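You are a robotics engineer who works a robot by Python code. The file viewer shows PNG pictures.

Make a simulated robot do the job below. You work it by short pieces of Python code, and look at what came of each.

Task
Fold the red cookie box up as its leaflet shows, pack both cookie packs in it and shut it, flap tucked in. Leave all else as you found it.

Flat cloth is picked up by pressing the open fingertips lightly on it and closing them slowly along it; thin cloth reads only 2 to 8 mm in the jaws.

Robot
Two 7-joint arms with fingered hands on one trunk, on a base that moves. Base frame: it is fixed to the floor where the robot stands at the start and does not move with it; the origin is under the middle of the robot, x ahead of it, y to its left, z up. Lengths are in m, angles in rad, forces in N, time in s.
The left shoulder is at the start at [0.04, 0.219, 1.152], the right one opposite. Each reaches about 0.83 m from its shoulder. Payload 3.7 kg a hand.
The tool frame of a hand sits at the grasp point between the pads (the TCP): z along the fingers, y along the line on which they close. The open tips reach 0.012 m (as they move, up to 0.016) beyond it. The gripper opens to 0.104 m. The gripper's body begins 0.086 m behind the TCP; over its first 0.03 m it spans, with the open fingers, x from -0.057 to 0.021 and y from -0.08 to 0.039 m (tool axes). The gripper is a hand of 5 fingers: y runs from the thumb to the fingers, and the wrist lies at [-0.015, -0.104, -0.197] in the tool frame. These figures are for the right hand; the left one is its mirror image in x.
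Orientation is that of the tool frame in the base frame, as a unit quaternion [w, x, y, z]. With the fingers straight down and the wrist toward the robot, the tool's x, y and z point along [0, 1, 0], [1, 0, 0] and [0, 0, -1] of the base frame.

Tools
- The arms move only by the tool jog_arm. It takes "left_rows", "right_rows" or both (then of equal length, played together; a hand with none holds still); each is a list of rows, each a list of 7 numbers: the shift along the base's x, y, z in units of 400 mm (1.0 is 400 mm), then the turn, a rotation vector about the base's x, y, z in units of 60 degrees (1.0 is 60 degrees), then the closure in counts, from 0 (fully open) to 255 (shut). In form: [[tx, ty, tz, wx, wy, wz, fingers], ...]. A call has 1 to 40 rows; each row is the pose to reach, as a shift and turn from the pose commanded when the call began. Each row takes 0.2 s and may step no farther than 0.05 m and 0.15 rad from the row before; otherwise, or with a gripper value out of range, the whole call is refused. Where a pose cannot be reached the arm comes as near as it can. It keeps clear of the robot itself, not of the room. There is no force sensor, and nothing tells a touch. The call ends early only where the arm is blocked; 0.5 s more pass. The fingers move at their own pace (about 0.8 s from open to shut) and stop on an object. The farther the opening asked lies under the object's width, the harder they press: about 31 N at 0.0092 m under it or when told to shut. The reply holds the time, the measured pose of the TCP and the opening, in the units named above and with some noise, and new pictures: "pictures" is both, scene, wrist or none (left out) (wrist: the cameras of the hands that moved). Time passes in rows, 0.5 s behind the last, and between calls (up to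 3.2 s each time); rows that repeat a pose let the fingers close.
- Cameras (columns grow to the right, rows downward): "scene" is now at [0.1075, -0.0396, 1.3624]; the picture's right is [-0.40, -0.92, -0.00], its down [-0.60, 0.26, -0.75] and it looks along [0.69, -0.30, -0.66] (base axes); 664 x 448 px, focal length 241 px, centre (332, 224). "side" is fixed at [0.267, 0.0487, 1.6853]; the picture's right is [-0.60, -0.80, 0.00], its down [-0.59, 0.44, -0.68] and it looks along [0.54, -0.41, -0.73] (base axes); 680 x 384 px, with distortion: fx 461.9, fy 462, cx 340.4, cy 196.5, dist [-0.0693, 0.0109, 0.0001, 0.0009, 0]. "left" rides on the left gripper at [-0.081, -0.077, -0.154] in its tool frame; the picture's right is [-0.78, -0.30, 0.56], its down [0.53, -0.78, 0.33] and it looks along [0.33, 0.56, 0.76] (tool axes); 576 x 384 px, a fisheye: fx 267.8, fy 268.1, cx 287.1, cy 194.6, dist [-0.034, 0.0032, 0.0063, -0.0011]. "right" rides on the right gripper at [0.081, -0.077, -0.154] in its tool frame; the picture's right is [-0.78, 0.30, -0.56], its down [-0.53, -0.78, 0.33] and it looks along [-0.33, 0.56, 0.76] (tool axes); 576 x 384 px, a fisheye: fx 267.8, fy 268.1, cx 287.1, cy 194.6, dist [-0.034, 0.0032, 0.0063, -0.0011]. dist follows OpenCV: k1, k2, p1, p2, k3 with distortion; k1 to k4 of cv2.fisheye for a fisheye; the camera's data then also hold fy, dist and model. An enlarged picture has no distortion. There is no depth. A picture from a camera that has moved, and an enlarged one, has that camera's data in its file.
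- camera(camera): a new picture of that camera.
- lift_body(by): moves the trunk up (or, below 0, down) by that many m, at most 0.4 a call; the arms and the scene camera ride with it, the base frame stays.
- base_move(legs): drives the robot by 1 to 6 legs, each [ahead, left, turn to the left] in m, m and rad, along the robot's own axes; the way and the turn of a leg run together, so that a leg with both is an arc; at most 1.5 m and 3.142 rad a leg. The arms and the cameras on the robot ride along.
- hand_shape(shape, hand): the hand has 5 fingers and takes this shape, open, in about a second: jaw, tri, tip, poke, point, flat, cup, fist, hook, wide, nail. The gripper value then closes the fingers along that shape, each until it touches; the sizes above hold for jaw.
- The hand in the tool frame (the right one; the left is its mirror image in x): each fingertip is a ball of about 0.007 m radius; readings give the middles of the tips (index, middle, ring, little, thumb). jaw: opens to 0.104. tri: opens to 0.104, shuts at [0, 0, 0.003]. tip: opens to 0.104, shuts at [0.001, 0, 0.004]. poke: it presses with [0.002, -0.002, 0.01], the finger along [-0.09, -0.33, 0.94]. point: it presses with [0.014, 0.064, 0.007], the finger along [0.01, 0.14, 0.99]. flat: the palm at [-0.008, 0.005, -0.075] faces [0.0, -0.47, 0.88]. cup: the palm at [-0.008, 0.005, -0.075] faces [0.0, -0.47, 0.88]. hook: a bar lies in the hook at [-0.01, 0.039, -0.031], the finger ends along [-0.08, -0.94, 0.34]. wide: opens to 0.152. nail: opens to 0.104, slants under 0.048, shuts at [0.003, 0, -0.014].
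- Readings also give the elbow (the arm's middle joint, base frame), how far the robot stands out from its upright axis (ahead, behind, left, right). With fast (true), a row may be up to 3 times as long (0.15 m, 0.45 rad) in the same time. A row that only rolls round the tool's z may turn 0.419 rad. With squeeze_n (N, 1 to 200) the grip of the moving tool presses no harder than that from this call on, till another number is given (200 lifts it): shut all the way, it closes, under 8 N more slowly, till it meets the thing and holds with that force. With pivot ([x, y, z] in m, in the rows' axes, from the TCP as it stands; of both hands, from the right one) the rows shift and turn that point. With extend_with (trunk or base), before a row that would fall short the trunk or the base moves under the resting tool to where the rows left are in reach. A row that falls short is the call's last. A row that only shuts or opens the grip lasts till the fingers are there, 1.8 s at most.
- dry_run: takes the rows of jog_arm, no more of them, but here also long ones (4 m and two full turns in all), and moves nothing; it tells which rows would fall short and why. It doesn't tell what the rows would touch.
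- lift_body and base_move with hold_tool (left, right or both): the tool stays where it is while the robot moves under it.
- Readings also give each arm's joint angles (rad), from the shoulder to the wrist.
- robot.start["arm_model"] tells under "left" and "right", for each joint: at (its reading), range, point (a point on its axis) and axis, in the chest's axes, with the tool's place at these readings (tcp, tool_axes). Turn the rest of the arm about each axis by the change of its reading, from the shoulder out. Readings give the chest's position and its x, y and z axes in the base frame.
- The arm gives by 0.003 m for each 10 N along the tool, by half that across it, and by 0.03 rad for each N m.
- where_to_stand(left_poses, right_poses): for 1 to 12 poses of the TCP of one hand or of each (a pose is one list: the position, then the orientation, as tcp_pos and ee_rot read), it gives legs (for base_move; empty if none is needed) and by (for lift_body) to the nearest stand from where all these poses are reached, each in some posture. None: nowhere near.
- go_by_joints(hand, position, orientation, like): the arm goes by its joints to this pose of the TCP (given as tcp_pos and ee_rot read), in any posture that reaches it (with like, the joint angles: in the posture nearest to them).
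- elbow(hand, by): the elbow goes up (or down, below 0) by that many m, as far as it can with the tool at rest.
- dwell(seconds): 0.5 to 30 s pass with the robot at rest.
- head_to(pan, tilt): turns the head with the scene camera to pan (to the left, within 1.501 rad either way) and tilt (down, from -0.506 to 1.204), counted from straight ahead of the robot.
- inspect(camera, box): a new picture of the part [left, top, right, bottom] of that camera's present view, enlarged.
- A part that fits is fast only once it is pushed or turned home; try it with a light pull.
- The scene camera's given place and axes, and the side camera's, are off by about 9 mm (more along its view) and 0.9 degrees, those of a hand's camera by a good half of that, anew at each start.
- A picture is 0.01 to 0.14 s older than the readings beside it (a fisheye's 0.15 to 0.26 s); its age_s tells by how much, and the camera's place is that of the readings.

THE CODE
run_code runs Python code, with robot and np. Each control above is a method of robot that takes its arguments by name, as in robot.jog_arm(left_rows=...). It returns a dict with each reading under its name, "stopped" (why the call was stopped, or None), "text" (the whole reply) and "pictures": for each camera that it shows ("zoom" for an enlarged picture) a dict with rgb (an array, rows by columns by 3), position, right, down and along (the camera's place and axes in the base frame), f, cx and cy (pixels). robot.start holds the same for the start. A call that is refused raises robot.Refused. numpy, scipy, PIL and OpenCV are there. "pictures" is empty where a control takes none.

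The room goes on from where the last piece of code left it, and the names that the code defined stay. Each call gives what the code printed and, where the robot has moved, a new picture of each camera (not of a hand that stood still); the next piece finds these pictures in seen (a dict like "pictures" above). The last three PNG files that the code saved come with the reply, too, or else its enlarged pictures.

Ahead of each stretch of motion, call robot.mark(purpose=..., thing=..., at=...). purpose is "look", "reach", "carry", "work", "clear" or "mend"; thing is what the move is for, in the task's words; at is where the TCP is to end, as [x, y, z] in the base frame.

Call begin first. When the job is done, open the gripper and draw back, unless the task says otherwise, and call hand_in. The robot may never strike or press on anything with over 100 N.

Request:
begin()

```text
The code runs in /workdir/runs/start0.
clock: 0.0
left_tcp_pos: [0.4857, 0.0543, 0.9906]
left_ee_rot: [-0.002, 0.707, 0.707, 0.0]
left_width: 0.1034
left_shape: jaw
left_fingertips: [[-0.0063, 0.0582, 0.0034], [0.0111, 0.0588, 0.0043], [0.0284, 0.0595, -0.0003], [0.0432, 0.0567, -0.0191], [-0.0004, -0.0597, 0.0013]]
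left_joint angles: [1.14, 0.356, -0.941, 1.962, 0.644, -1.922, 1.091]
left_elbow: [0.3216, 0.3125, 1.0349]
right_tcp_pos: [0.3463, -0.3671, 1.0579]
right_ee_rot: [0.0, 0.707, 0.708, 0.0]
right_width: 0.1037
right_shape: jaw
right_fingertips: [[0.0058, 0.058, 0.0029], [-0.011, 0.0588, 0.0043], [-0.0281, 0.059, -0.0001], [-0.0427, 0.0573, -0.0195], [0.0003, -0.0593, 0.0019]]
right_joint angles: [0.471, 2.208, -0.393, 2.327, 1.731, -0.738, 0.609]
right_elbow: [-0.027, -0.4803, 1.3249]
trunk travel left (down, up): [-0.389, 0.083]
robot x, y, heading: [0.003, -0.0015, 0.005]
stands out: [0.562, 0.351, 0.384, 0.558]
chest position: [0.0021, -0.0009, 1.1509]
chest axes: [[1.0, 0.0, -0.0011], [0.0, 1.0, 0.0014], [0.0011, -0.0014, 1.0]]
head pan, tilt: [-0.414, 0.716]
at 0 s; pictures: scene, right, left, side
```

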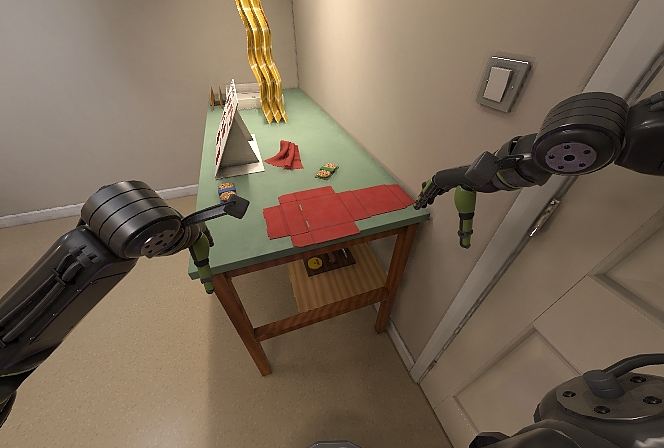

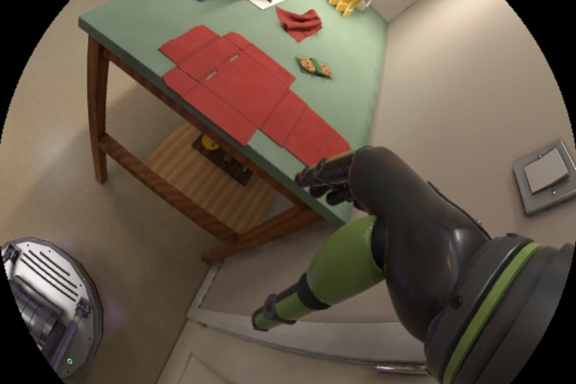

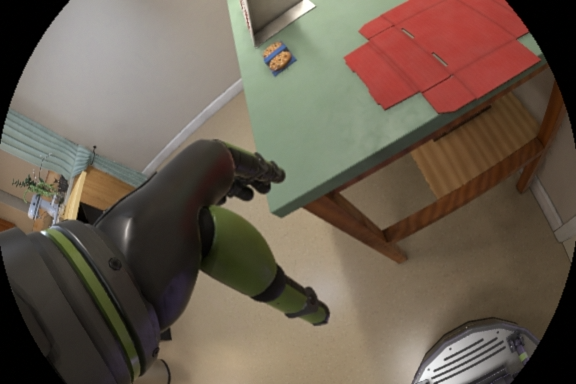

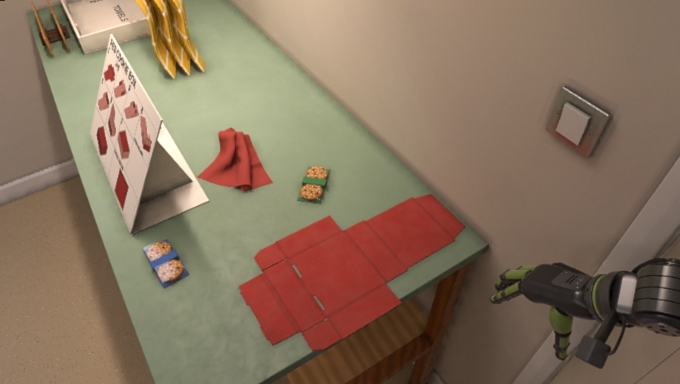

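```python
import json
print({k:(v if k!='pictures' else None) for k,v in robot.start.items() if k not in('text',)})
from PIL import Image
def save(p,name):
    Image.fromarray(np.asarray(p['rgb']).astype(np.uint8)).save(name)
r=robot.inspect(camera='side',box=[70,20,230,240]); save(r['pictures']['zoom'],'a.png')
print({k:v for k,v in r['pictures']['zoom'].items() if k!='rgb'}, r['pictures']['zoom']['rgb'].shape)
r=robot.inspect(camera='side',box=[225,180,480,365]); save(r['pictures']['zoom'],'b.png')
r=robot.inspect(camera='scene',box=[250,160,430,270]); save(r['pictures']['zoom'],'c.png')
```

```text
{'stopped': None, 'clock': 0.0, 'left_tcp_pos': [0.4857, 0.0543, 0.9906], 'left_ee_rot': [-0.002, 0.707, 0.707, 0.0], 'left_width': 0.1034, 'left_shape': 'jaw', 'left_fingertips': [[-0.0063, 0.0582, 0.0034], [0.0111, 0.0588, 0.0043], [0.0284, 0.0595, -0.0003], [0.0432, 0.0567, -0.0191], [-0.0004, -0.0597, 0.0013]], 'left_joint angles': [1.14, 0.356, -0.941, 1.962, 0.644, -1.922, 1.091], 'left_elbow': [0.3216, 0.3125, 1.0349], 'right_tcp_pos': [0.3463, -0.3671, 1.0579], 'right_ee_rot': [0.0, 0.707, 0.708, 0.0], 'right_width': 0.1037, 'right_shape': 'jaw', 'right_fingertips': [[0.0058, 0.058, 0.0029], [-0.011, 0.0588, 0.0043], [-0.0281, 0.059, -0.0001], [-0.0427, 0.0573, -0.0195], [0.0003, -0.0593, 0.0019]], 'right_joint angles': [0.471, 2.208, -0.393, 2.327, 1.731, -0.738, 0.609], 'right_elbow': [-0.027, -0.4803, 1.3249], 'trunk travel left (down, up)': [-0.389, 0.083], 'robot x, y, heading': [0.003, -0.0015, 0.005], 'stands out': [0.562, 0.351, 0.384, 0.558], 'chest position': [0.0021, -0.0009, 1.1509], 'chest axes': [[1.0, 0.0, -0.0011], [0.0, 1.0, 0.0014], [0.0011, -0.0014, 1.0]], 'head pan, tilt': [-0.414, 0.716], 'pictures': None, 'arm_model': {'left': {'at': [1.139, 0.35517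, -0.94126, 1.96123, 0.64333, -1.92091, 1.09153], 'range': [[-1.15192, 2.96706], [-0.40143, 2.56563], [-2.56563, 2.56563], [0.03491, 2.51327], [-2.86234, 2.86234], [-2.00713, 2.00713], [-3.00197, 3.00197]], 'point': [[0.0388, 0.1522, 0.0004], [0.0388, 0.2207, 0.0003], [0.1199, 0.2538, -0.037], [0.3191, 0.3157, -0.1156], [0.3517, 0.2384, -0.0694], [0.3794, 0.0726, 0.0373], [0.4126, 0.0725, -0.0066]], 'axis': [[0.0, -1.0, 0.0014], [0.4175, 0.0012, 0.9087], [-0.8519, -0.3472, 0.3919], [-0.1515, -0.5531, -0.8192], [-0.1393, 0.8325, -0.5363], [-0.7082, -0.4623, -0.5336], [-0.6023, 0.0013, 0.7983]], 'slides': [False, False, False, False, False, False, False], 'tcp': [0.484, 0.0573, -0.1598], 'tool_axes': [[-0.0002, 1.0, -0.0018], [1.0, 0.0002, 0.0006], [0.0006, -0.0018, -1.0]]}, 'right': {'at': [0.47054, 2.20749, -0.39252, 2.32583, 1.73119, -0.7388, 0.60982], 'range': [[-1.15192, 2.96706], [-0.40143, 2.56563], [-2.56563, 2.56563], [0.03491, 2.51327], [-2.86234, 2.86234], [-2.00713, 2.00713], [-3.00197, 3.00197]], 'point': [[0.0388, -0.1491, 0.0008], [0.0388, -0.2176, 0.0009], [0.0131, -0.294, 0.0514], [-0.0276, -0.4769, 0.1722], [0.0647, -0.4557, 0.1578], [0.2411, -0.379, 0.1066], [0.2743, -0.3791, 0.0627]], 'axis': [[0.0, -1.0, 0.0014], [-0.8908, -0.0006, -0.4543], [-0.2701, -0.8034, 0.5307], [0.0032, 0.5504, 0.8349], [0.8863, 0.3851, -0.2573], [0.4567, -0.8192, 0.347], [0.6033, -0.0015, -0.7975]], 'slides': [False, False, False, False, False, False, False], 'tcp': [0.3459, -0.3644, -0.0905], 'tool_axes': [[0.0001, 1.0, -0.0019], [1.0, -0.0001, 0.0018], [0.0018, -0.0019, -1.0]]}}}
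{'position': array([0.267 , 0.0487, 1.6853]), 'right': array([-0.5976, -0.8018,  0.    ]), 'down': array([-0.5885,  0.4386, -0.6792]), 'along': array([ 0.5446, -0.4059, -0.734 ]), 'f': 781.8, 'cx': 617.8, 'cy': 309.3, 'age_s': 0.07} (385, 680, 3)
at 0 s; pictures: a.png, b.png, c.png
```

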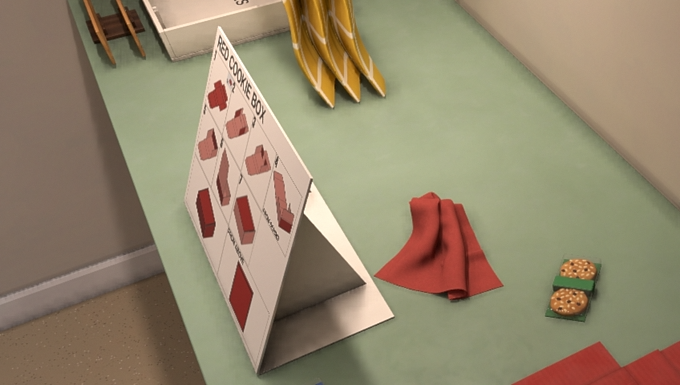

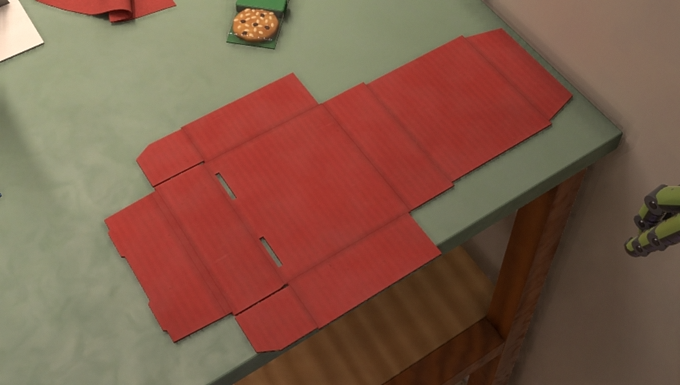

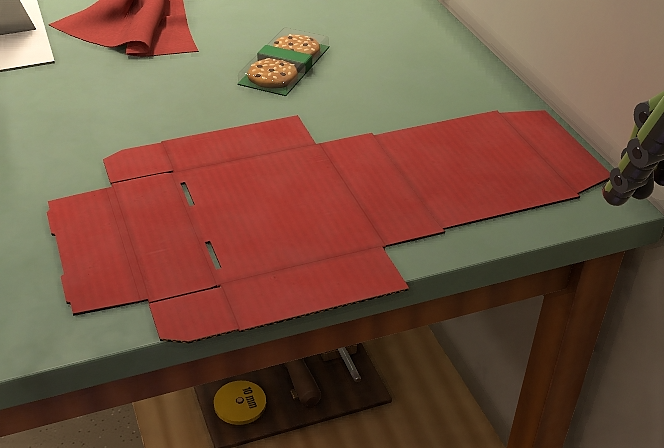

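```python
import cv2
r=robot.inspect(camera='side',box=[85,30,175,130]); z1=r['pictures']['zoom']; save(z1,'a.png')
r=robot.inspect(camera='side',box=[85,95,175,175]); z2=r['pictures']['zoom']; save(z2,'b.png')
r=robot.inspect(camera='side',box=[85,160,175,240]); z3=r['pictures']['zoom']; save(z3,'c.png')
for z in (z1,z2,z3): print({k:v for k,v in z.items() if k!='rgb'}, z['rgb'].shape)
for k,p in robot.start['pictures'].items(): print(k,{kk:v for kk,v in p.items() if kk!='rgb'})
```

```text
{'position': array([0.267 , 0.0487, 1.6853]), 'right': array([-0.5976, -0.8018,  0.    ]), 'down': array([-0.5885,  0.4386, -0.6792]), 'along': array([ 0.5446, -0.4059, -0.734 ]), 'f': 1700.8, 'cx': 1133.5, 'cy': 632.4, 'age_s': 0.07} (385, 680, 3)
{'position': array([0.267 , 0.0487, 1.6853]), 'right': array([-0.5976, -0.8018,  0.    ]), 'down': array([-0.5885,  0.4386, -0.6792]), 'along': array([ 0.5446, -0.4059, -0.734 ]), 'f': 2157.5, 'cx': 1342.4, 'cy': 486.2, 'age_s': 0.07} (385, 680, 3)
{'position': array([0.267 , 0.0487, 1.6853]), 'right': array([-0.5976, -0.8018,  0.    ]), 'down': array([-0.5885,  0.4386, -0.6792]), 'along': array([ 0.5446, -0.4059, -0.734 ]), 'f': 2171.1, 'cx': 1346.9, 'cy': 175.6, 'age_s': 0.07} (385, 680, 3)
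scene {'position': array([ 0.1075, -0.0396,  1.3624]), 'right': array([-4.013e-01, -9.160e-01, -8.000e-04]), 'down': array([-0.6011,  0.264 , -0.7543]), 'along': array([ 0.6911, -0.3022, -0.6566]), 'f': 240.9, 'cx': 332.0, 'cy': 224.0, 'age_s': 0.024}
right {'position': array([ 0.2718, -0.2861,  1.2135]), 'right': array([ 0.2951, -0.7765,  0.5568]), 'down': array([-0.7769, -0.5343, -0.3333]), 'along': array([ 0.5562, -0.3342, -0.7609]), 'f': 267.8, 'cx': 287.1, 'cy': 194.6, 'fy': 268.1, 'dist': array([-0.034 ,  0.0032,  0.0063, -0.0011]), 'model': 'fisheye', 'age_s': 0.224}
left {'position': array([ 0.4087, -0.0276,  1.144 ]), 'right': array([-0.2972, -0.7759, -0.5565]), 'down': array([-0.7778,  0.5347, -0.3301]), 'along': array([ 0.5538,  0.3348, -0.7625]), 'f': 267.8, 'cx': 287.1, 'cy': 194.6, 'fy': 268.1, 'dist': array([-0.034 ,  0.0032,  0.0063, -0.0011]), 'model': 'fisheye', 'age_s': 0.216}
side {'position': array([0.267 , 0.0487, 1.6853]), 'right': array([-0.5976, -0.8018,  0.    ]), 'down': array([-0.5885,  0.4386, -0.6792]), 'along': array([ 0.5446, -0.4059, -0.734 ]), 'f': 461.9, 'cx': 340.4, 'cy': 196.5, 'fy': 462.0, 'dist': array([-0.0693,  0.0109,  0.0001,  0.0009,  0.    ]), 'model': 'radial', 'age_s': 0.07}
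at 0 s; pictures: a.png, b.png, c.png
```

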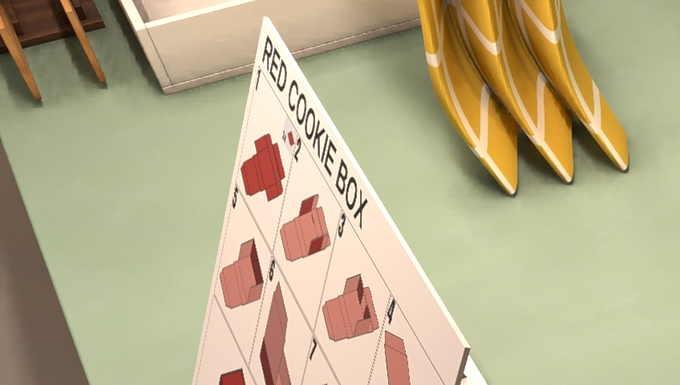

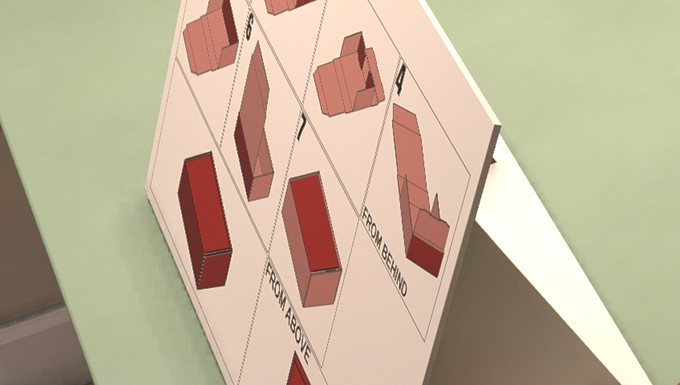

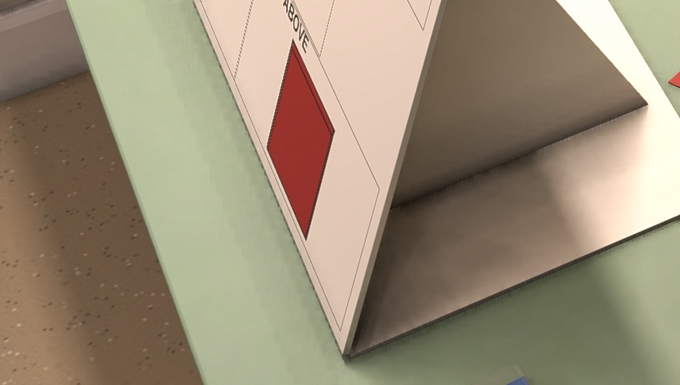

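```python
def nrm(z,u,v): return np.array([(u-z['cx'])/z['f'],(v-z['cy'])/z['f']])
C=np.array([nrm(z1,264,18),nrm(z1,463,350),nrm(z3,343,356),nrm(z2,146,190)],np.float32)
W,H=1500,1300
Hm=cv2.getPerspectiveTransform(np.float32([[0,0],[W,0],[W,H],[0,H]]),C)
acc=np.zeros((H,W,3));wt=np.zeros((H,W,1))
for top in range(30,200,22):
  for rep in range(2):
    z=robot.inspect(camera='side',box=[80+rep*3,top,180+rep*3,top+56])['pictures']['zoom']
    K=np.array([[z['f'],0,z['cx']],[0,z['f'],z['cy']],[0,0,1]])
    M=K@Hm
    im=cv2.warpPerspective(z['rgb'].astype(np.float32),M,(W,H),flags=cv2.INTER_CUBIC|cv2.WARP_INVERSE_MAP)
    m=np.zeros(z['rgb'].shape[:2],np.float32); m[4:-4,4:-4]=1
    mm=cv2.warpPerspective(m,M,(W,H),flags=cv2.INTER_NEAREST|cv2.WARP_INVERSE_MAP)[...,None]
    acc+=im*mm;wt+=mm
print(z['f'])
leaf=np.clip(acc/np.maximum(wt,1e-6),0,255).astype(np.uint8)
Image.fromarray(leaf).save('a.png')
```

```text
2999.8
at 0 s; pictures: a.png
```

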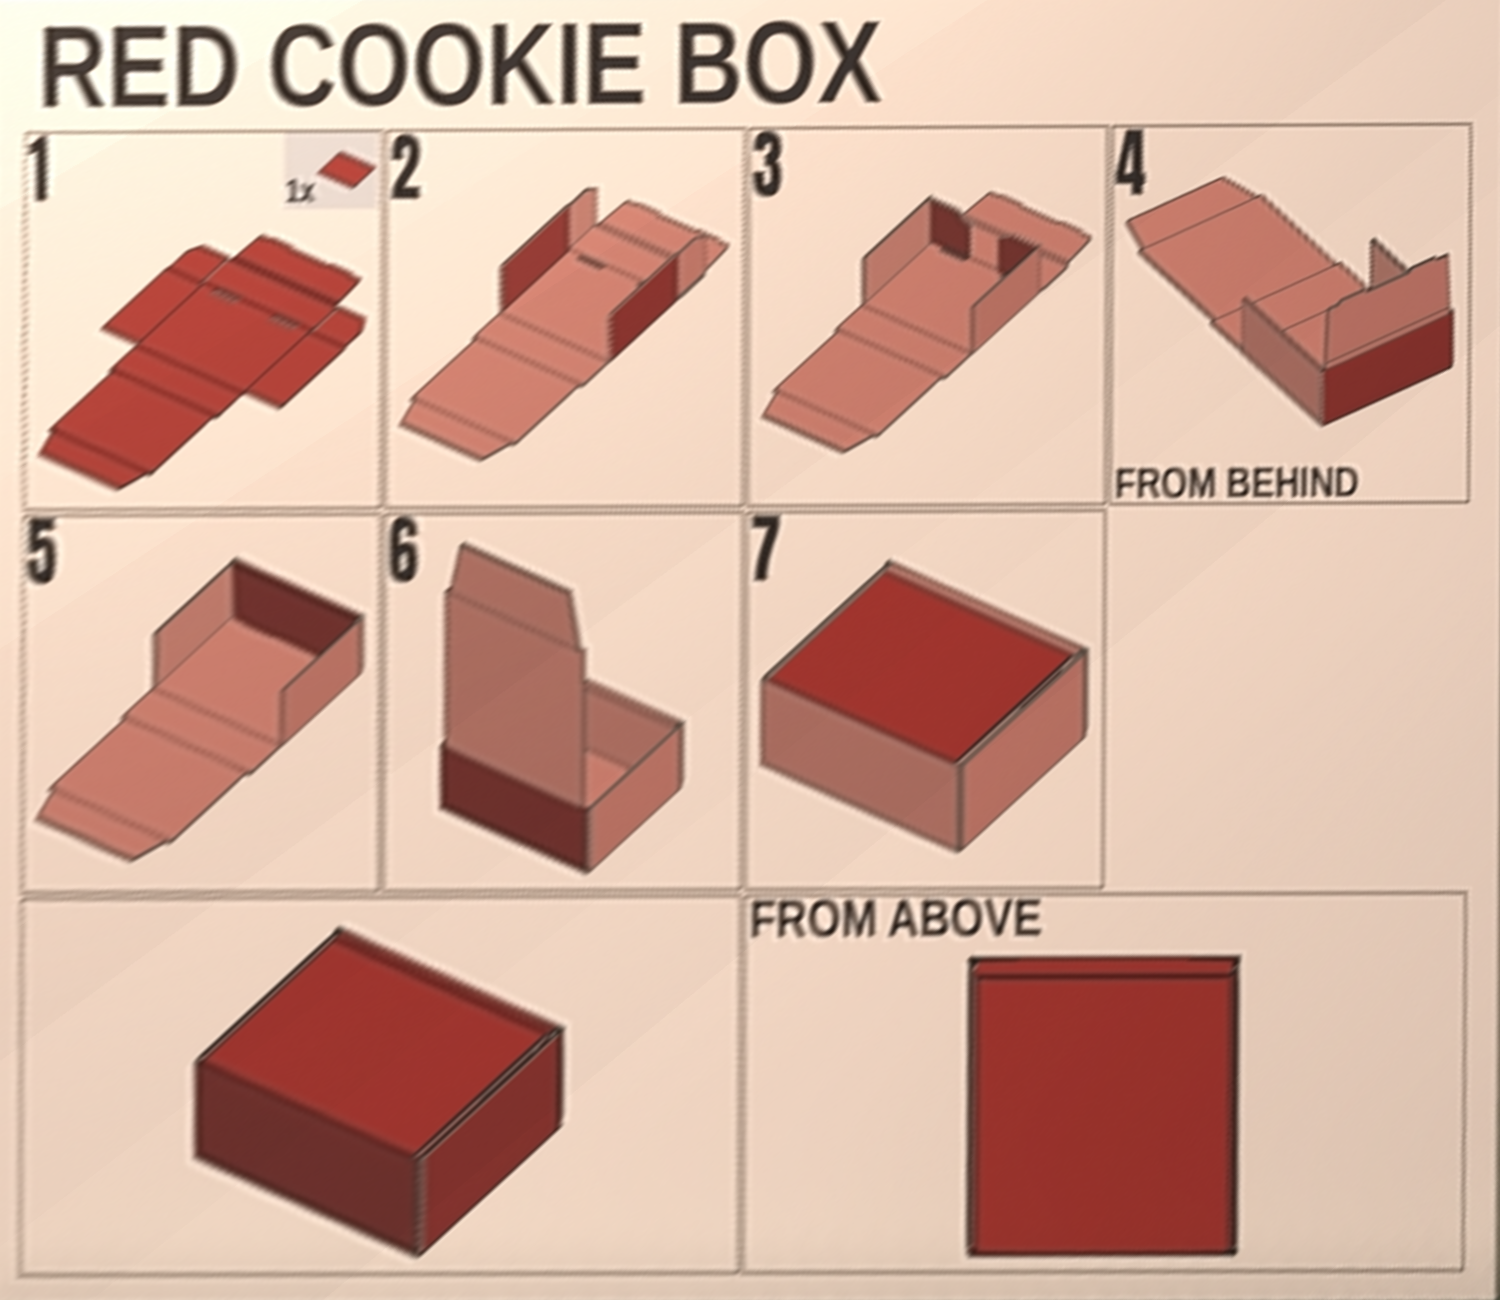

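```python
def zoom(cam,box,name=None):
    z=robot.inspect(camera=cam,box=[int(b) for b in box])['pictures']['zoom']
    if name: save(z,name)
    return z
def ray(p,u,v):
    if p.get('model')=='fisheye':
        K=np.array([[p['f'],0,p['cx']],[0,p['fy'],p['cy']],[0,0,1]])
        x,y=cv2.fisheye.undistortPoints(np.array([[[u,v]]],float),K,np.array(p['dist']))[0,0]
    elif p.get('model')=='radial':
        K=np.array([[p['f'],0,p['cx']],[0,p['fy'],p['cy']],[0,0,1]])
        x,y=cv2.undistortPoints(np.array([[[u,v]]],float),K,np.array(p['dist']))[0,0]
    else:
        x,y=(u-p['cx'])/p['f'],(v-p['cy'])/p['f']
    d=np.array(p['along'])+x*np.array(p['right'])+y*np.array(p['down'])
    return np.array(p['position'],float),d/np.linalg.norm(d)
def onz(p,u,v,z):
    o,d=ray(p,u,v); return o+d*(z-o[2])/d[2]
def proj(p,P):
    P=np.atleast_2d(P).astype(float)-np.array(p['position'])
    X=np.stack([P@p['right'],P@p['down'],P@p['along']],1)
    if p.get('model')=='fisheye':
        r=np.hypot(X[:,0],X[:,1]); th=np.arctan2(r,X[:,2]); k=p['dist']
        td=th*(1+k[0]*th**2+k[1]*th**4+k[2]*th**6+k[3]*th**8)
        return np.stack([p['cx']+p['f']*td*X[:,0]/np.maximum(r,1e-9),p['cy']+p['fy']*td*X[:,1]/np.maximum(r,1e-9)],1)
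    x=X[:,0]/X[:,2];y=X[:,1]/X[:,2]
    if p.get('model')=='radial':
        k1,k2,p1,p2,k3=p['dist']; r2=x*x+y*y; s=1+k1*r2+k2*r2*r2+k3*r2**3
        x,y=x*s+2*p1*x*y+p2*(r2+2*x*x), y*s+p1*(r2+2*y*y)+2*p2*x*y
    return np.stack([p['cx']+p['f']*x,p['cy']+p.get('fy',p['f'])*y],1)
def tri(rays):
    A=np.zeros((3,3));b=np.zeros(3)
    for o,d in rays:
        M=np.eye(3)-np.outer(d,d);A+=M;b+=M@o
    P=np.linalg.solve(A,b)
    return P,[round(float(np.linalg.norm(np.cross(P-o,d))),4) for o,d in rays]
np.set_printoptions(precision=4,suppress=True,linewidth=160)
zs=zoom('side',[225,180,480,365]); zc=zoom('scene',[250,160,430,270])
zr=zoom('right',[150,15,360,180],'a.png'); zl=zoom('left',[335,0,560,130],'b.png')
for z in (zs,zc,zr,zl): print({k:v for k,v in z.items() if k!='rgb'}, z['rgb'].shape)
```

```text
{'position': array([0.267 , 0.0487, 1.6853]), 'right': array([-0.5976, -0.8018,  0.    ]), 'down': array([-0.5885,  0.4386, -0.6792]), 'along': array([ 0.5446, -0.4059, -0.734 ]), 'f': 947.6, 'cx': 314.8, 'cy': 34.0, 'age_s': 0.07} (385, 680, 3)
{'position': array([ 0.1075, -0.0396,  1.3624]), 'right': array([-0.4013, -0.916 , -0.0008]), 'down': array([-0.6011,  0.264 , -0.7543]), 'along': array([ 0.6911, -0.3022, -0.6566]), 'f': 888.8, 'cx': 302.5, 'cy': 257.2, 'age_s': 0.024} (448, 664, 3)
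{'position': array([ 0.2718, -0.2861,  1.2135]), 'right': array([ 0.2951, -0.7765,  0.5568]), 'down': array([-0.7769, -0.5343, -0.3333]), 'along': array([ 0.5562, -0.3342, -0.7609]), 'f': 549.5, 'cx': 388.6, 'cy': 557.1, 'age_s': 0.224} (576, 576, 3)
{'position': array([ 0.4087, -0.0276,  1.144 ]), 'right': array([-0.2972, -0.7759, -0.5565]), 'down': array([-0.7778,  0.5347, -0.3301]), 'along': array([ 0.5538,  0.3348, -0.7625]), 'f': 293.9, 'cx': -54.5, 'cy': 630.2, 'age_s': 0.216} (576, 576, 3)
at 0 s; pictures: a.png, b.png
```

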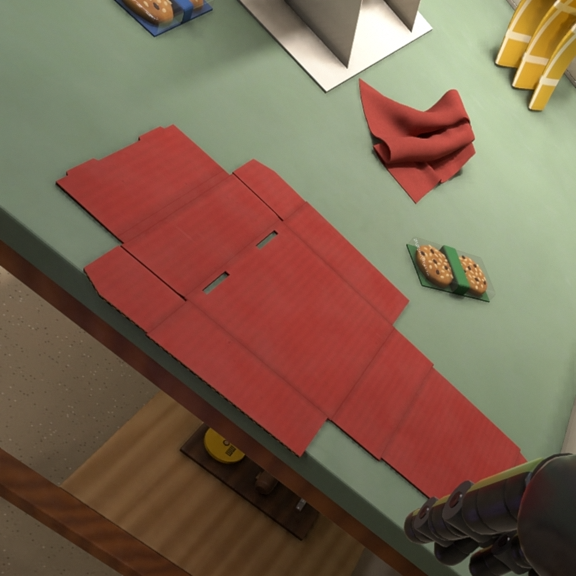

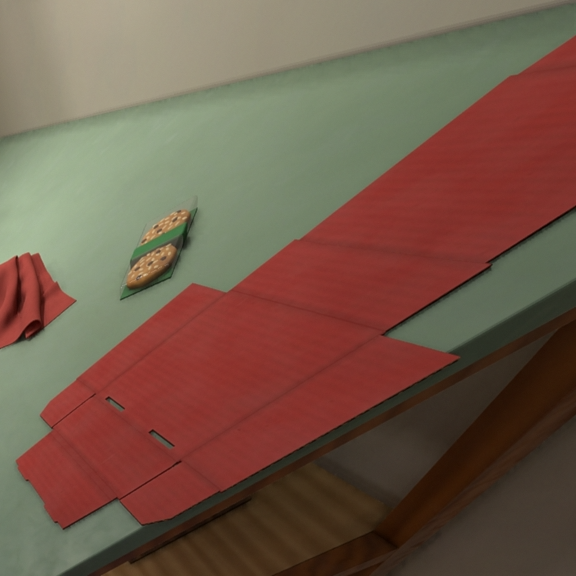

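```python
pts={'A':[(441,253),(409,289),(303,457),(459,357)],
'B':[(293,73),(298,115),(409,301),(193,283)],
'C':[(175,342),(74,313),(56,183),(63,527)],
'D':[(105,220),(49,200),(175,125),(16,460)],
'E':[(410,212),(384,247),(328,418),(381,333)],
'F':[(318,104),(315,143),(393,324),(226,292)]}
Z=[zs,zc,zr,zl]
for k,v in pts.items():
    rs=[ray(z,*uv) for z,uv in zip(Z,v)]
    print(k,tri(rs), 'hands',tri(rs[2:]))
for k,v in pts.items():
    print(k,[onz(z,*uv,0.80)[:2] for z,uv in zip(Z,v)])
```

```text
A (array([ 0.5697, -0.3383,  0.8526]), [0.0054, 0.0013, 0.0011, 0.0059]) hands (array([ 0.5654, -0.338 ,  0.8545]), [0.0029, 0.0029])
B (array([ 0.845 , -0.3576,  0.8539]), [0.0056, 0.0064, 0.0016, 0.0096]) hands (array([ 0.8309, -0.3547,  0.8576]), [0.0034, 0.0034])
C (array([ 0.6496, -0.0786,  0.8534]), [0.0022, 0.0045, 0.0021, 0.005]) hands (array([ 0.6428, -0.0816,  0.8568]), [0.0001, 0.0001])
D (array([ 0.8046, -0.0902,  0.8527]), [0.0026, 0.0068, 0.0011, 0.008]) hands (array([ 0.7918, -0.0937,  0.8573]), [0.0023, 0.0023])
E (array([ 0.6228, -0.342 ,  0.8547]), [0.0047, 0.0024, 0.001, 0.0054]) hands (array([ 0.6174, -0.3403,  0.8566]), [0.002, 0.002])
F (array([ 0.791 , -0.3531,  0.8544]), [0.0056, 0.0052, 0.0006, 0.0091]) hands (array([ 0.7793, -0.351 ,  0.8578]), [0.0035, 0.0035])
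A [array([ 0.5939, -0.36  ]), array([ 0.6188, -0.3707]), array([ 0.6143, -0.347 ]), array([ 0.5912, -0.3933])]
B [array([ 0.8876, -0.3805]), array([ 0.9358, -0.3962]), array([ 0.9287, -0.3667]), array([ 0.9086, -0.4162])]
C [array([ 0.6764, -0.0858]), array([ 0.7121, -0.0797]), array([ 0.7021, -0.0489]), array([ 0.689 , -0.0922])]
D [array([ 0.84  , -0.0965]), array([ 0.8886, -0.0932]), array([ 0.8802, -0.0619]), array([ 0.864 , -0.1062])]
E [array([ 0.6513, -0.3665]), array([ 0.6813, -0.3774]), array([ 0.6754, -0.3496]), array([ 0.6557, -0.3997])]
F [array([ 0.8305, -0.376 ]), array([ 0.8739, -0.3903]), array([ 0.8689, -0.3626]), array([ 0.8473, -0.412 ])]
at 0 s; pictures: none, as the robot has not moved
```

```python
def ortho(zlist,x0,x1,y0,y1,zz,res=0.0005,grid=0.05):
    # image: up = +x, left = +y
    xs=np.arange(x1,x0,-res); ys=np.arange(y1,y0,-res)
    X,Y=np.meshgrid(xs,ys,indexing='ij')
    P=np.stack([X.ravel(),Y.ravel(),np.full(X.size,zz)],1)
    acc=np.zeros(X.shape+(3,));wt=np.zeros(X.shape+(1,))
    for z in zlist:
        uv=proj(z,P).astype(np.float32)
        mx=uv[:,0].reshape(X.shape);my=uv[:,1].reshape(X.shape)
        h,w=z['rgb'].shape[:2]
        m=((mx>2)&(mx<w-3)&(my>2)&(my<h-3))[...,None]*z['f']**2
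        acc+=cv2.remap(z['rgb'].astype(np.float32),mx,my,cv2.INTER_CUBIC)*m;wt+=m
    im=np.clip(acc/np.maximum(wt,1e-6),0,255).astype(np.uint8).copy()
    if grid:
        for gx in np.arange(np.ceil(x0/grid)*grid,x1,grid):
            r=int(round((x1-gx)/res)); cv2.line(im,(0,r),(12,r),(255,255,0),1); cv2.putText(im,'%.2f'%gx,(14,r+4),0,0.4,(255,255,0),1)
        for gy in np.arange(np.ceil(y0/grid)*grid,y1,grid):
            c=int(round((y1-gy)/res)); cv2.line(im,(c,0),(c,12),(255,255,0),1); cv2.putText(im,'%.2f'%gy,(c-20,25),0,0.4,(255,255,0),1)
    return im
ZS=[zoom('side',[l,t,l+115,t+64]) for l in range(130,500,80) for t in range(150,321,42)]
im=ortho(ZS,0.52,1.05,-0.68,0.1,0.854)
Image.fromarray(im).save('a.png')
```

```text
at 0 s; pictures: a.png
```

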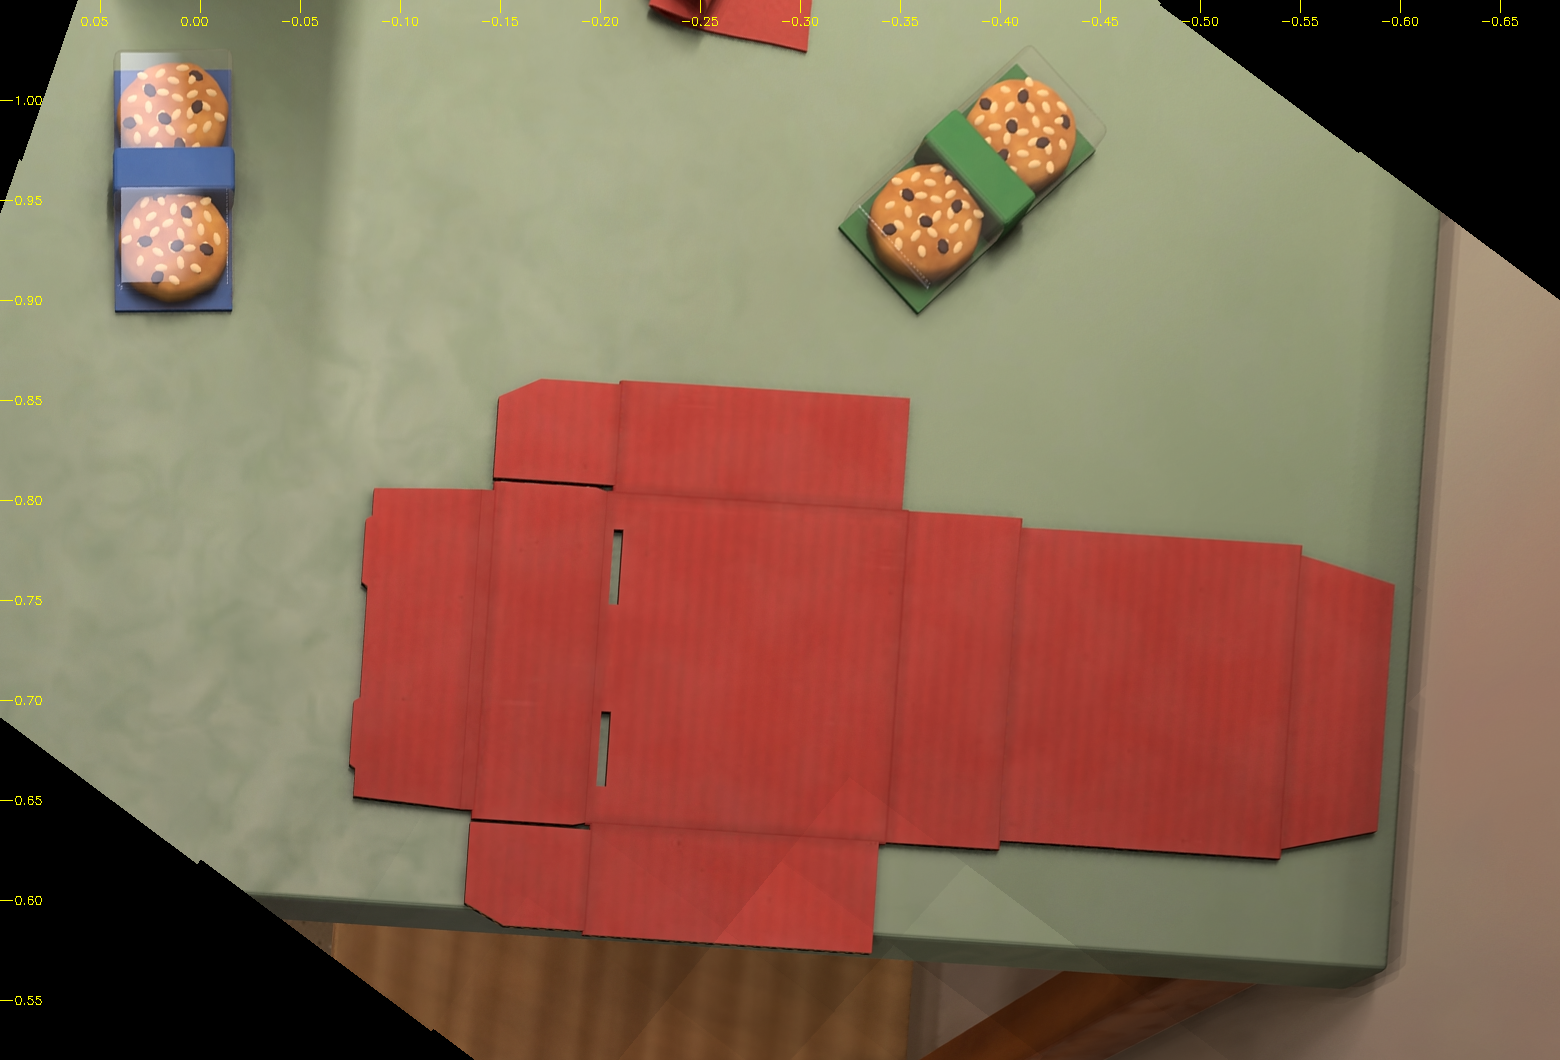

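```python
za=zoom('scene',[258,205,318,252],'a.png')
zb=zoom('side',[480,245,600,370],'b.png')
zc2=zoom('left',[215,130,300,215],'c.png')
```

```text
at 0 s; pictures: a.png, b.png, c.png
```

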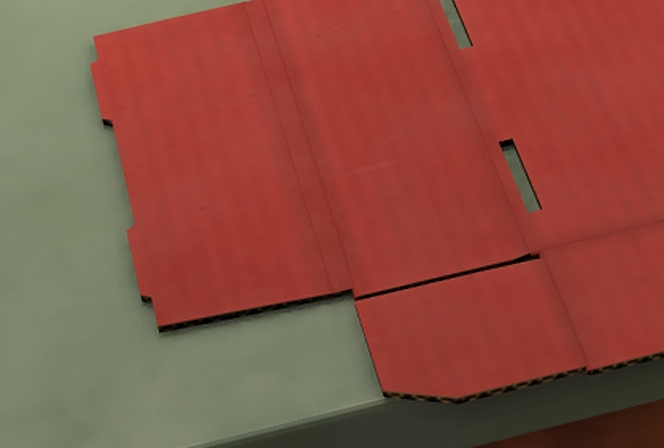

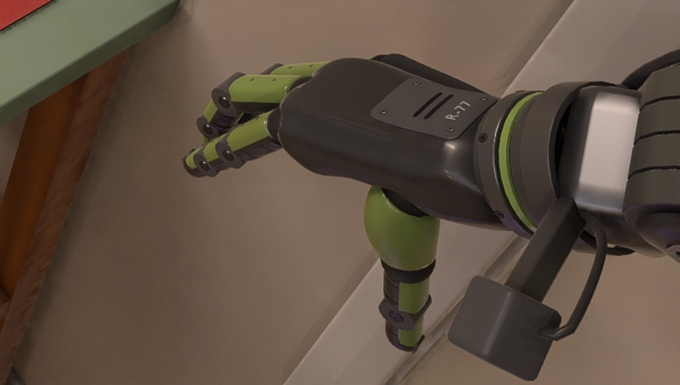

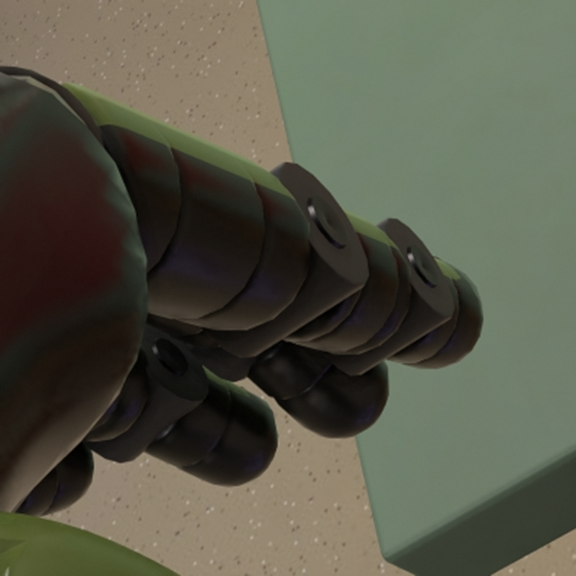

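```python
from scipy.spatial.transform import Rotation as Ro
def Rq(q): return Ro.from_quat([q[1],q[2],q[3],q[0]]).as_matrix()
def qR(R):
    q=Ro.from_matrix(R).as_quat(); return [float(q[3]),float(q[0]),float(q[1]),float(q[2])]
def tips(r,h):
    return np.array(r[h+'_tcp_pos'])+np.array(r[h+'_fingertips'])@Rq(r[h+'_ee_rot']).T
S0=robot.start
def overlay(z,P,rad=0.007,col=(0,255,255),im=None):
    im=z['rgb'].astype(np.uint8).copy() if im is None else im
    P=np.atleast_2d(P)
    for p,uv in zip(P,proj(z,P)):
        d=(p-z['position'])@z['along']
        if d>0 and abs(uv).max()<5000: cv2.circle(im,(int(round(uv[0]*8)),int(round(uv[1]*8))),max(8,int(8*z['f']*rad/d)),col,1,cv2.LINE_AA,3)
    return im
def around(cam,P,half,base=None):
    p=base or robot.camera(camera=cam)['pictures'][cam]
    u,v=proj(p,P)[0]; h,w=p['rgb'].shape[:2]
    return zoom(cam,[max(0,u-half),max(0,v-half),min(w,u+half),min(h,v+half)])
def tile(ims,cols):
    h=max(i.shape[0] for i in ims);w=max(i.shape[1] for i in ims)
    rows=(len(ims)+cols-1)//cols
    out=np.zeros((h*rows,w*cols,3),np.uint8)
    for k,i in enumerate(ims): out[(k//cols)*h:(k//cols)*h+i.shape[0],(k%cols)*w:(k%cols)*w+i.shape[1]]=i
    return out
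TR=tips(S0,'right');TL=tips(S0,'left')
obsz={}
obsz['s1']=around('side',TR[0],32);obsz['s2']=around('side',TR[4],32)
obsz['c1']=around('scene',TR[0],36);obsz['c2']=around('scene',TR[4],36);obsz['c3']=around('scene',TL[4],36)
Image.fromarray(tile([overlay(obsz[k],np.vstack([TR,TL])) for k in ('s1','s2','c1','c2','c3')],2)).save('a.png')
obsz['r1']=around('right',TR[0],45);obsz['r2']=around('right',TR[4],45)
obsz['l1']=around('left',TL[0],45);obsz['l2']=around('left',TL[4],45)
Image.fromarray(tile([overlay(obsz[k],np.vstack([TR,TL])) for k in ('r1','r2','l1','l2')],2)).save('b.png')
```

```text
at 0 s; pictures: a.png, b.png
```

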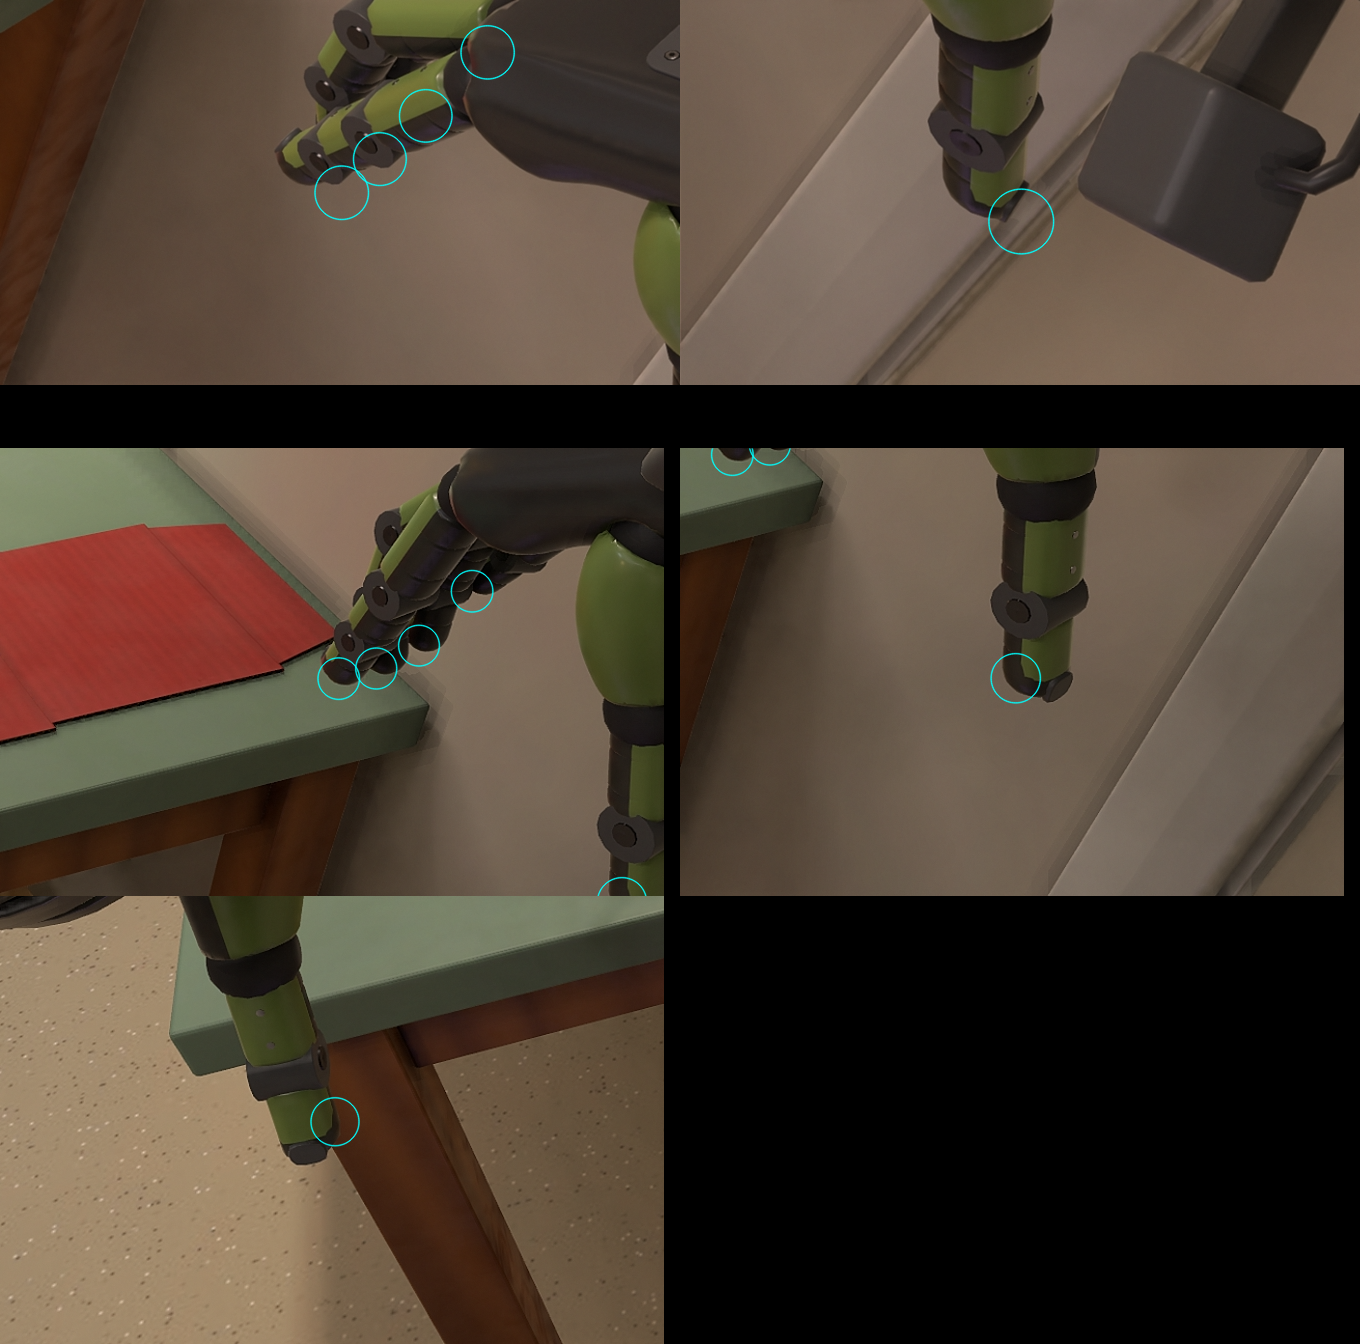

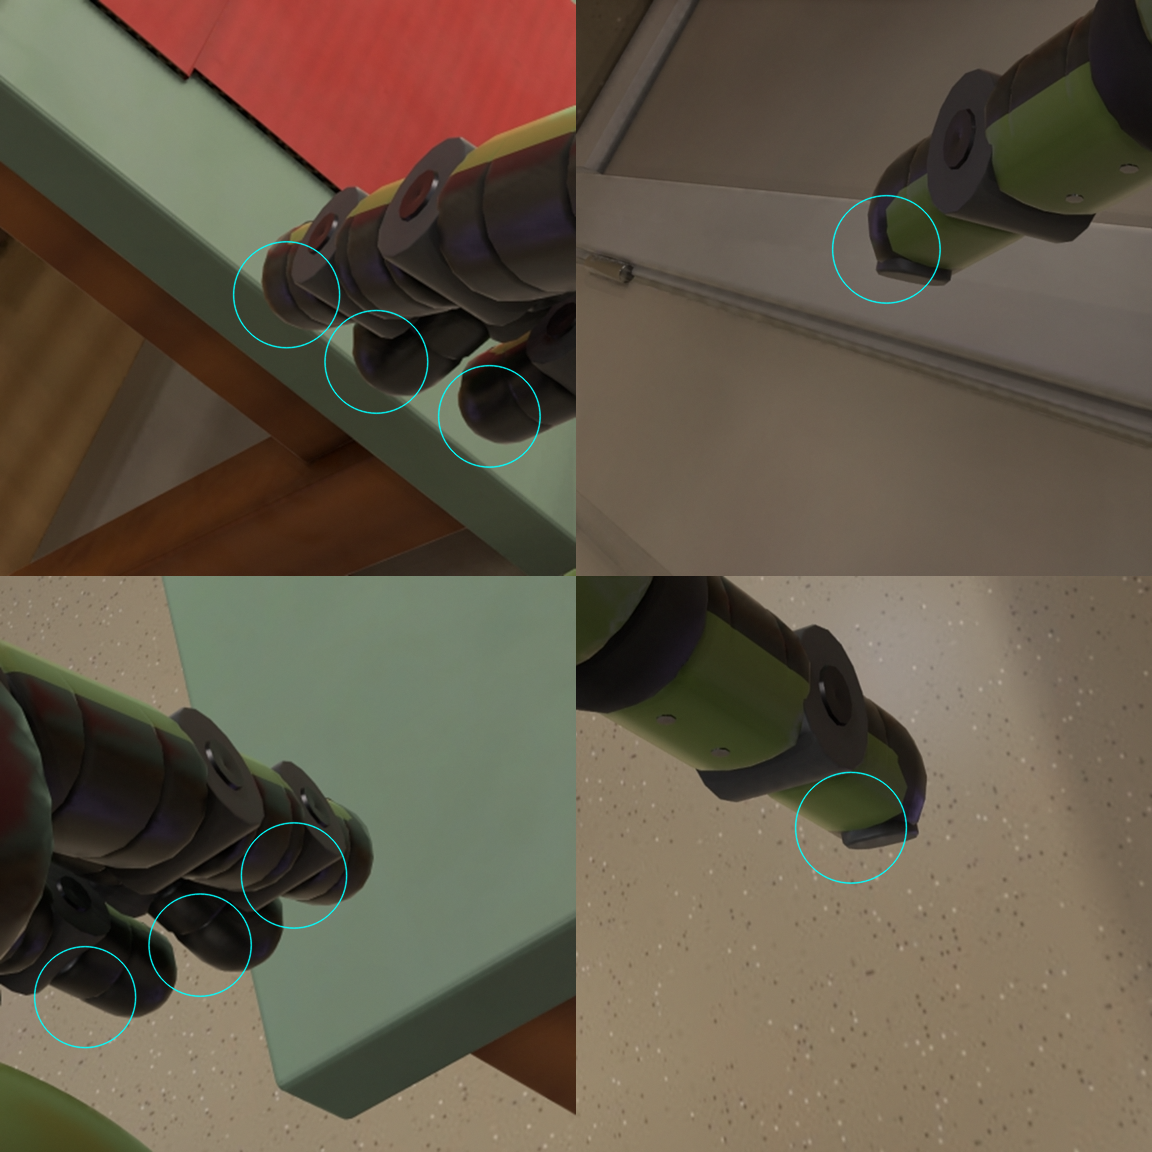

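```python
cur={c:robot.camera(camera=c)['pictures'][c] for c in ('scene','side','left','right')}
approx={'A':[0.568,-0.338,0.854],'B':[0.842,-0.357,0.854],'C':[0.647,-0.08,0.854],'D':[0.80,-0.09,0.854],'G':[0.617,-0.541,0.854],'H':[0.772,-0.552,0.854],'T1':[0.608,0.135,0.851],'T2':[0.563,-0.594,0.851]}
CZ={}
for cam in ('side','scene','left','right'):
    ims=[]
    for k,P in approx.items():
        u,v=proj(cur[cam],np.array(P))[0];h,w=cur[cam]['rgb'].shape[:2]
        if not(3<u<w-3 and 3<v<h-3): continue
        z=around(cam,np.array(P),30,cur[cam]);CZ[cam,k]=z
        uv=proj(z,np.array(P))[0]
        x0=int(np.clip(uv[0]-100,0,z['rgb'].shape[1]-200));y0=int(np.clip(uv[1]-100,0,z['rgb'].shape[0]-200))
        z['off']=(x0,y0)
        c=cv2.resize(z['rgb'][y0:y0+200,x0:x0+200].astype(np.uint8),(400,400),interpolation=cv2.INTER_CUBIC)
        cv2.putText(c,cam+' '+k,(5,20),0,0.6,(255,255,0),2); ims.append(c)
    globals()['T_'+cam]=ims
Image.fromarray(tile(T_side+T_scene,4)).save('a.png')
Image.fromarray(tile(T_left+T_right,4)).save('b.png')
```

```text
at 0 s; pictures: a.png, b.png
```

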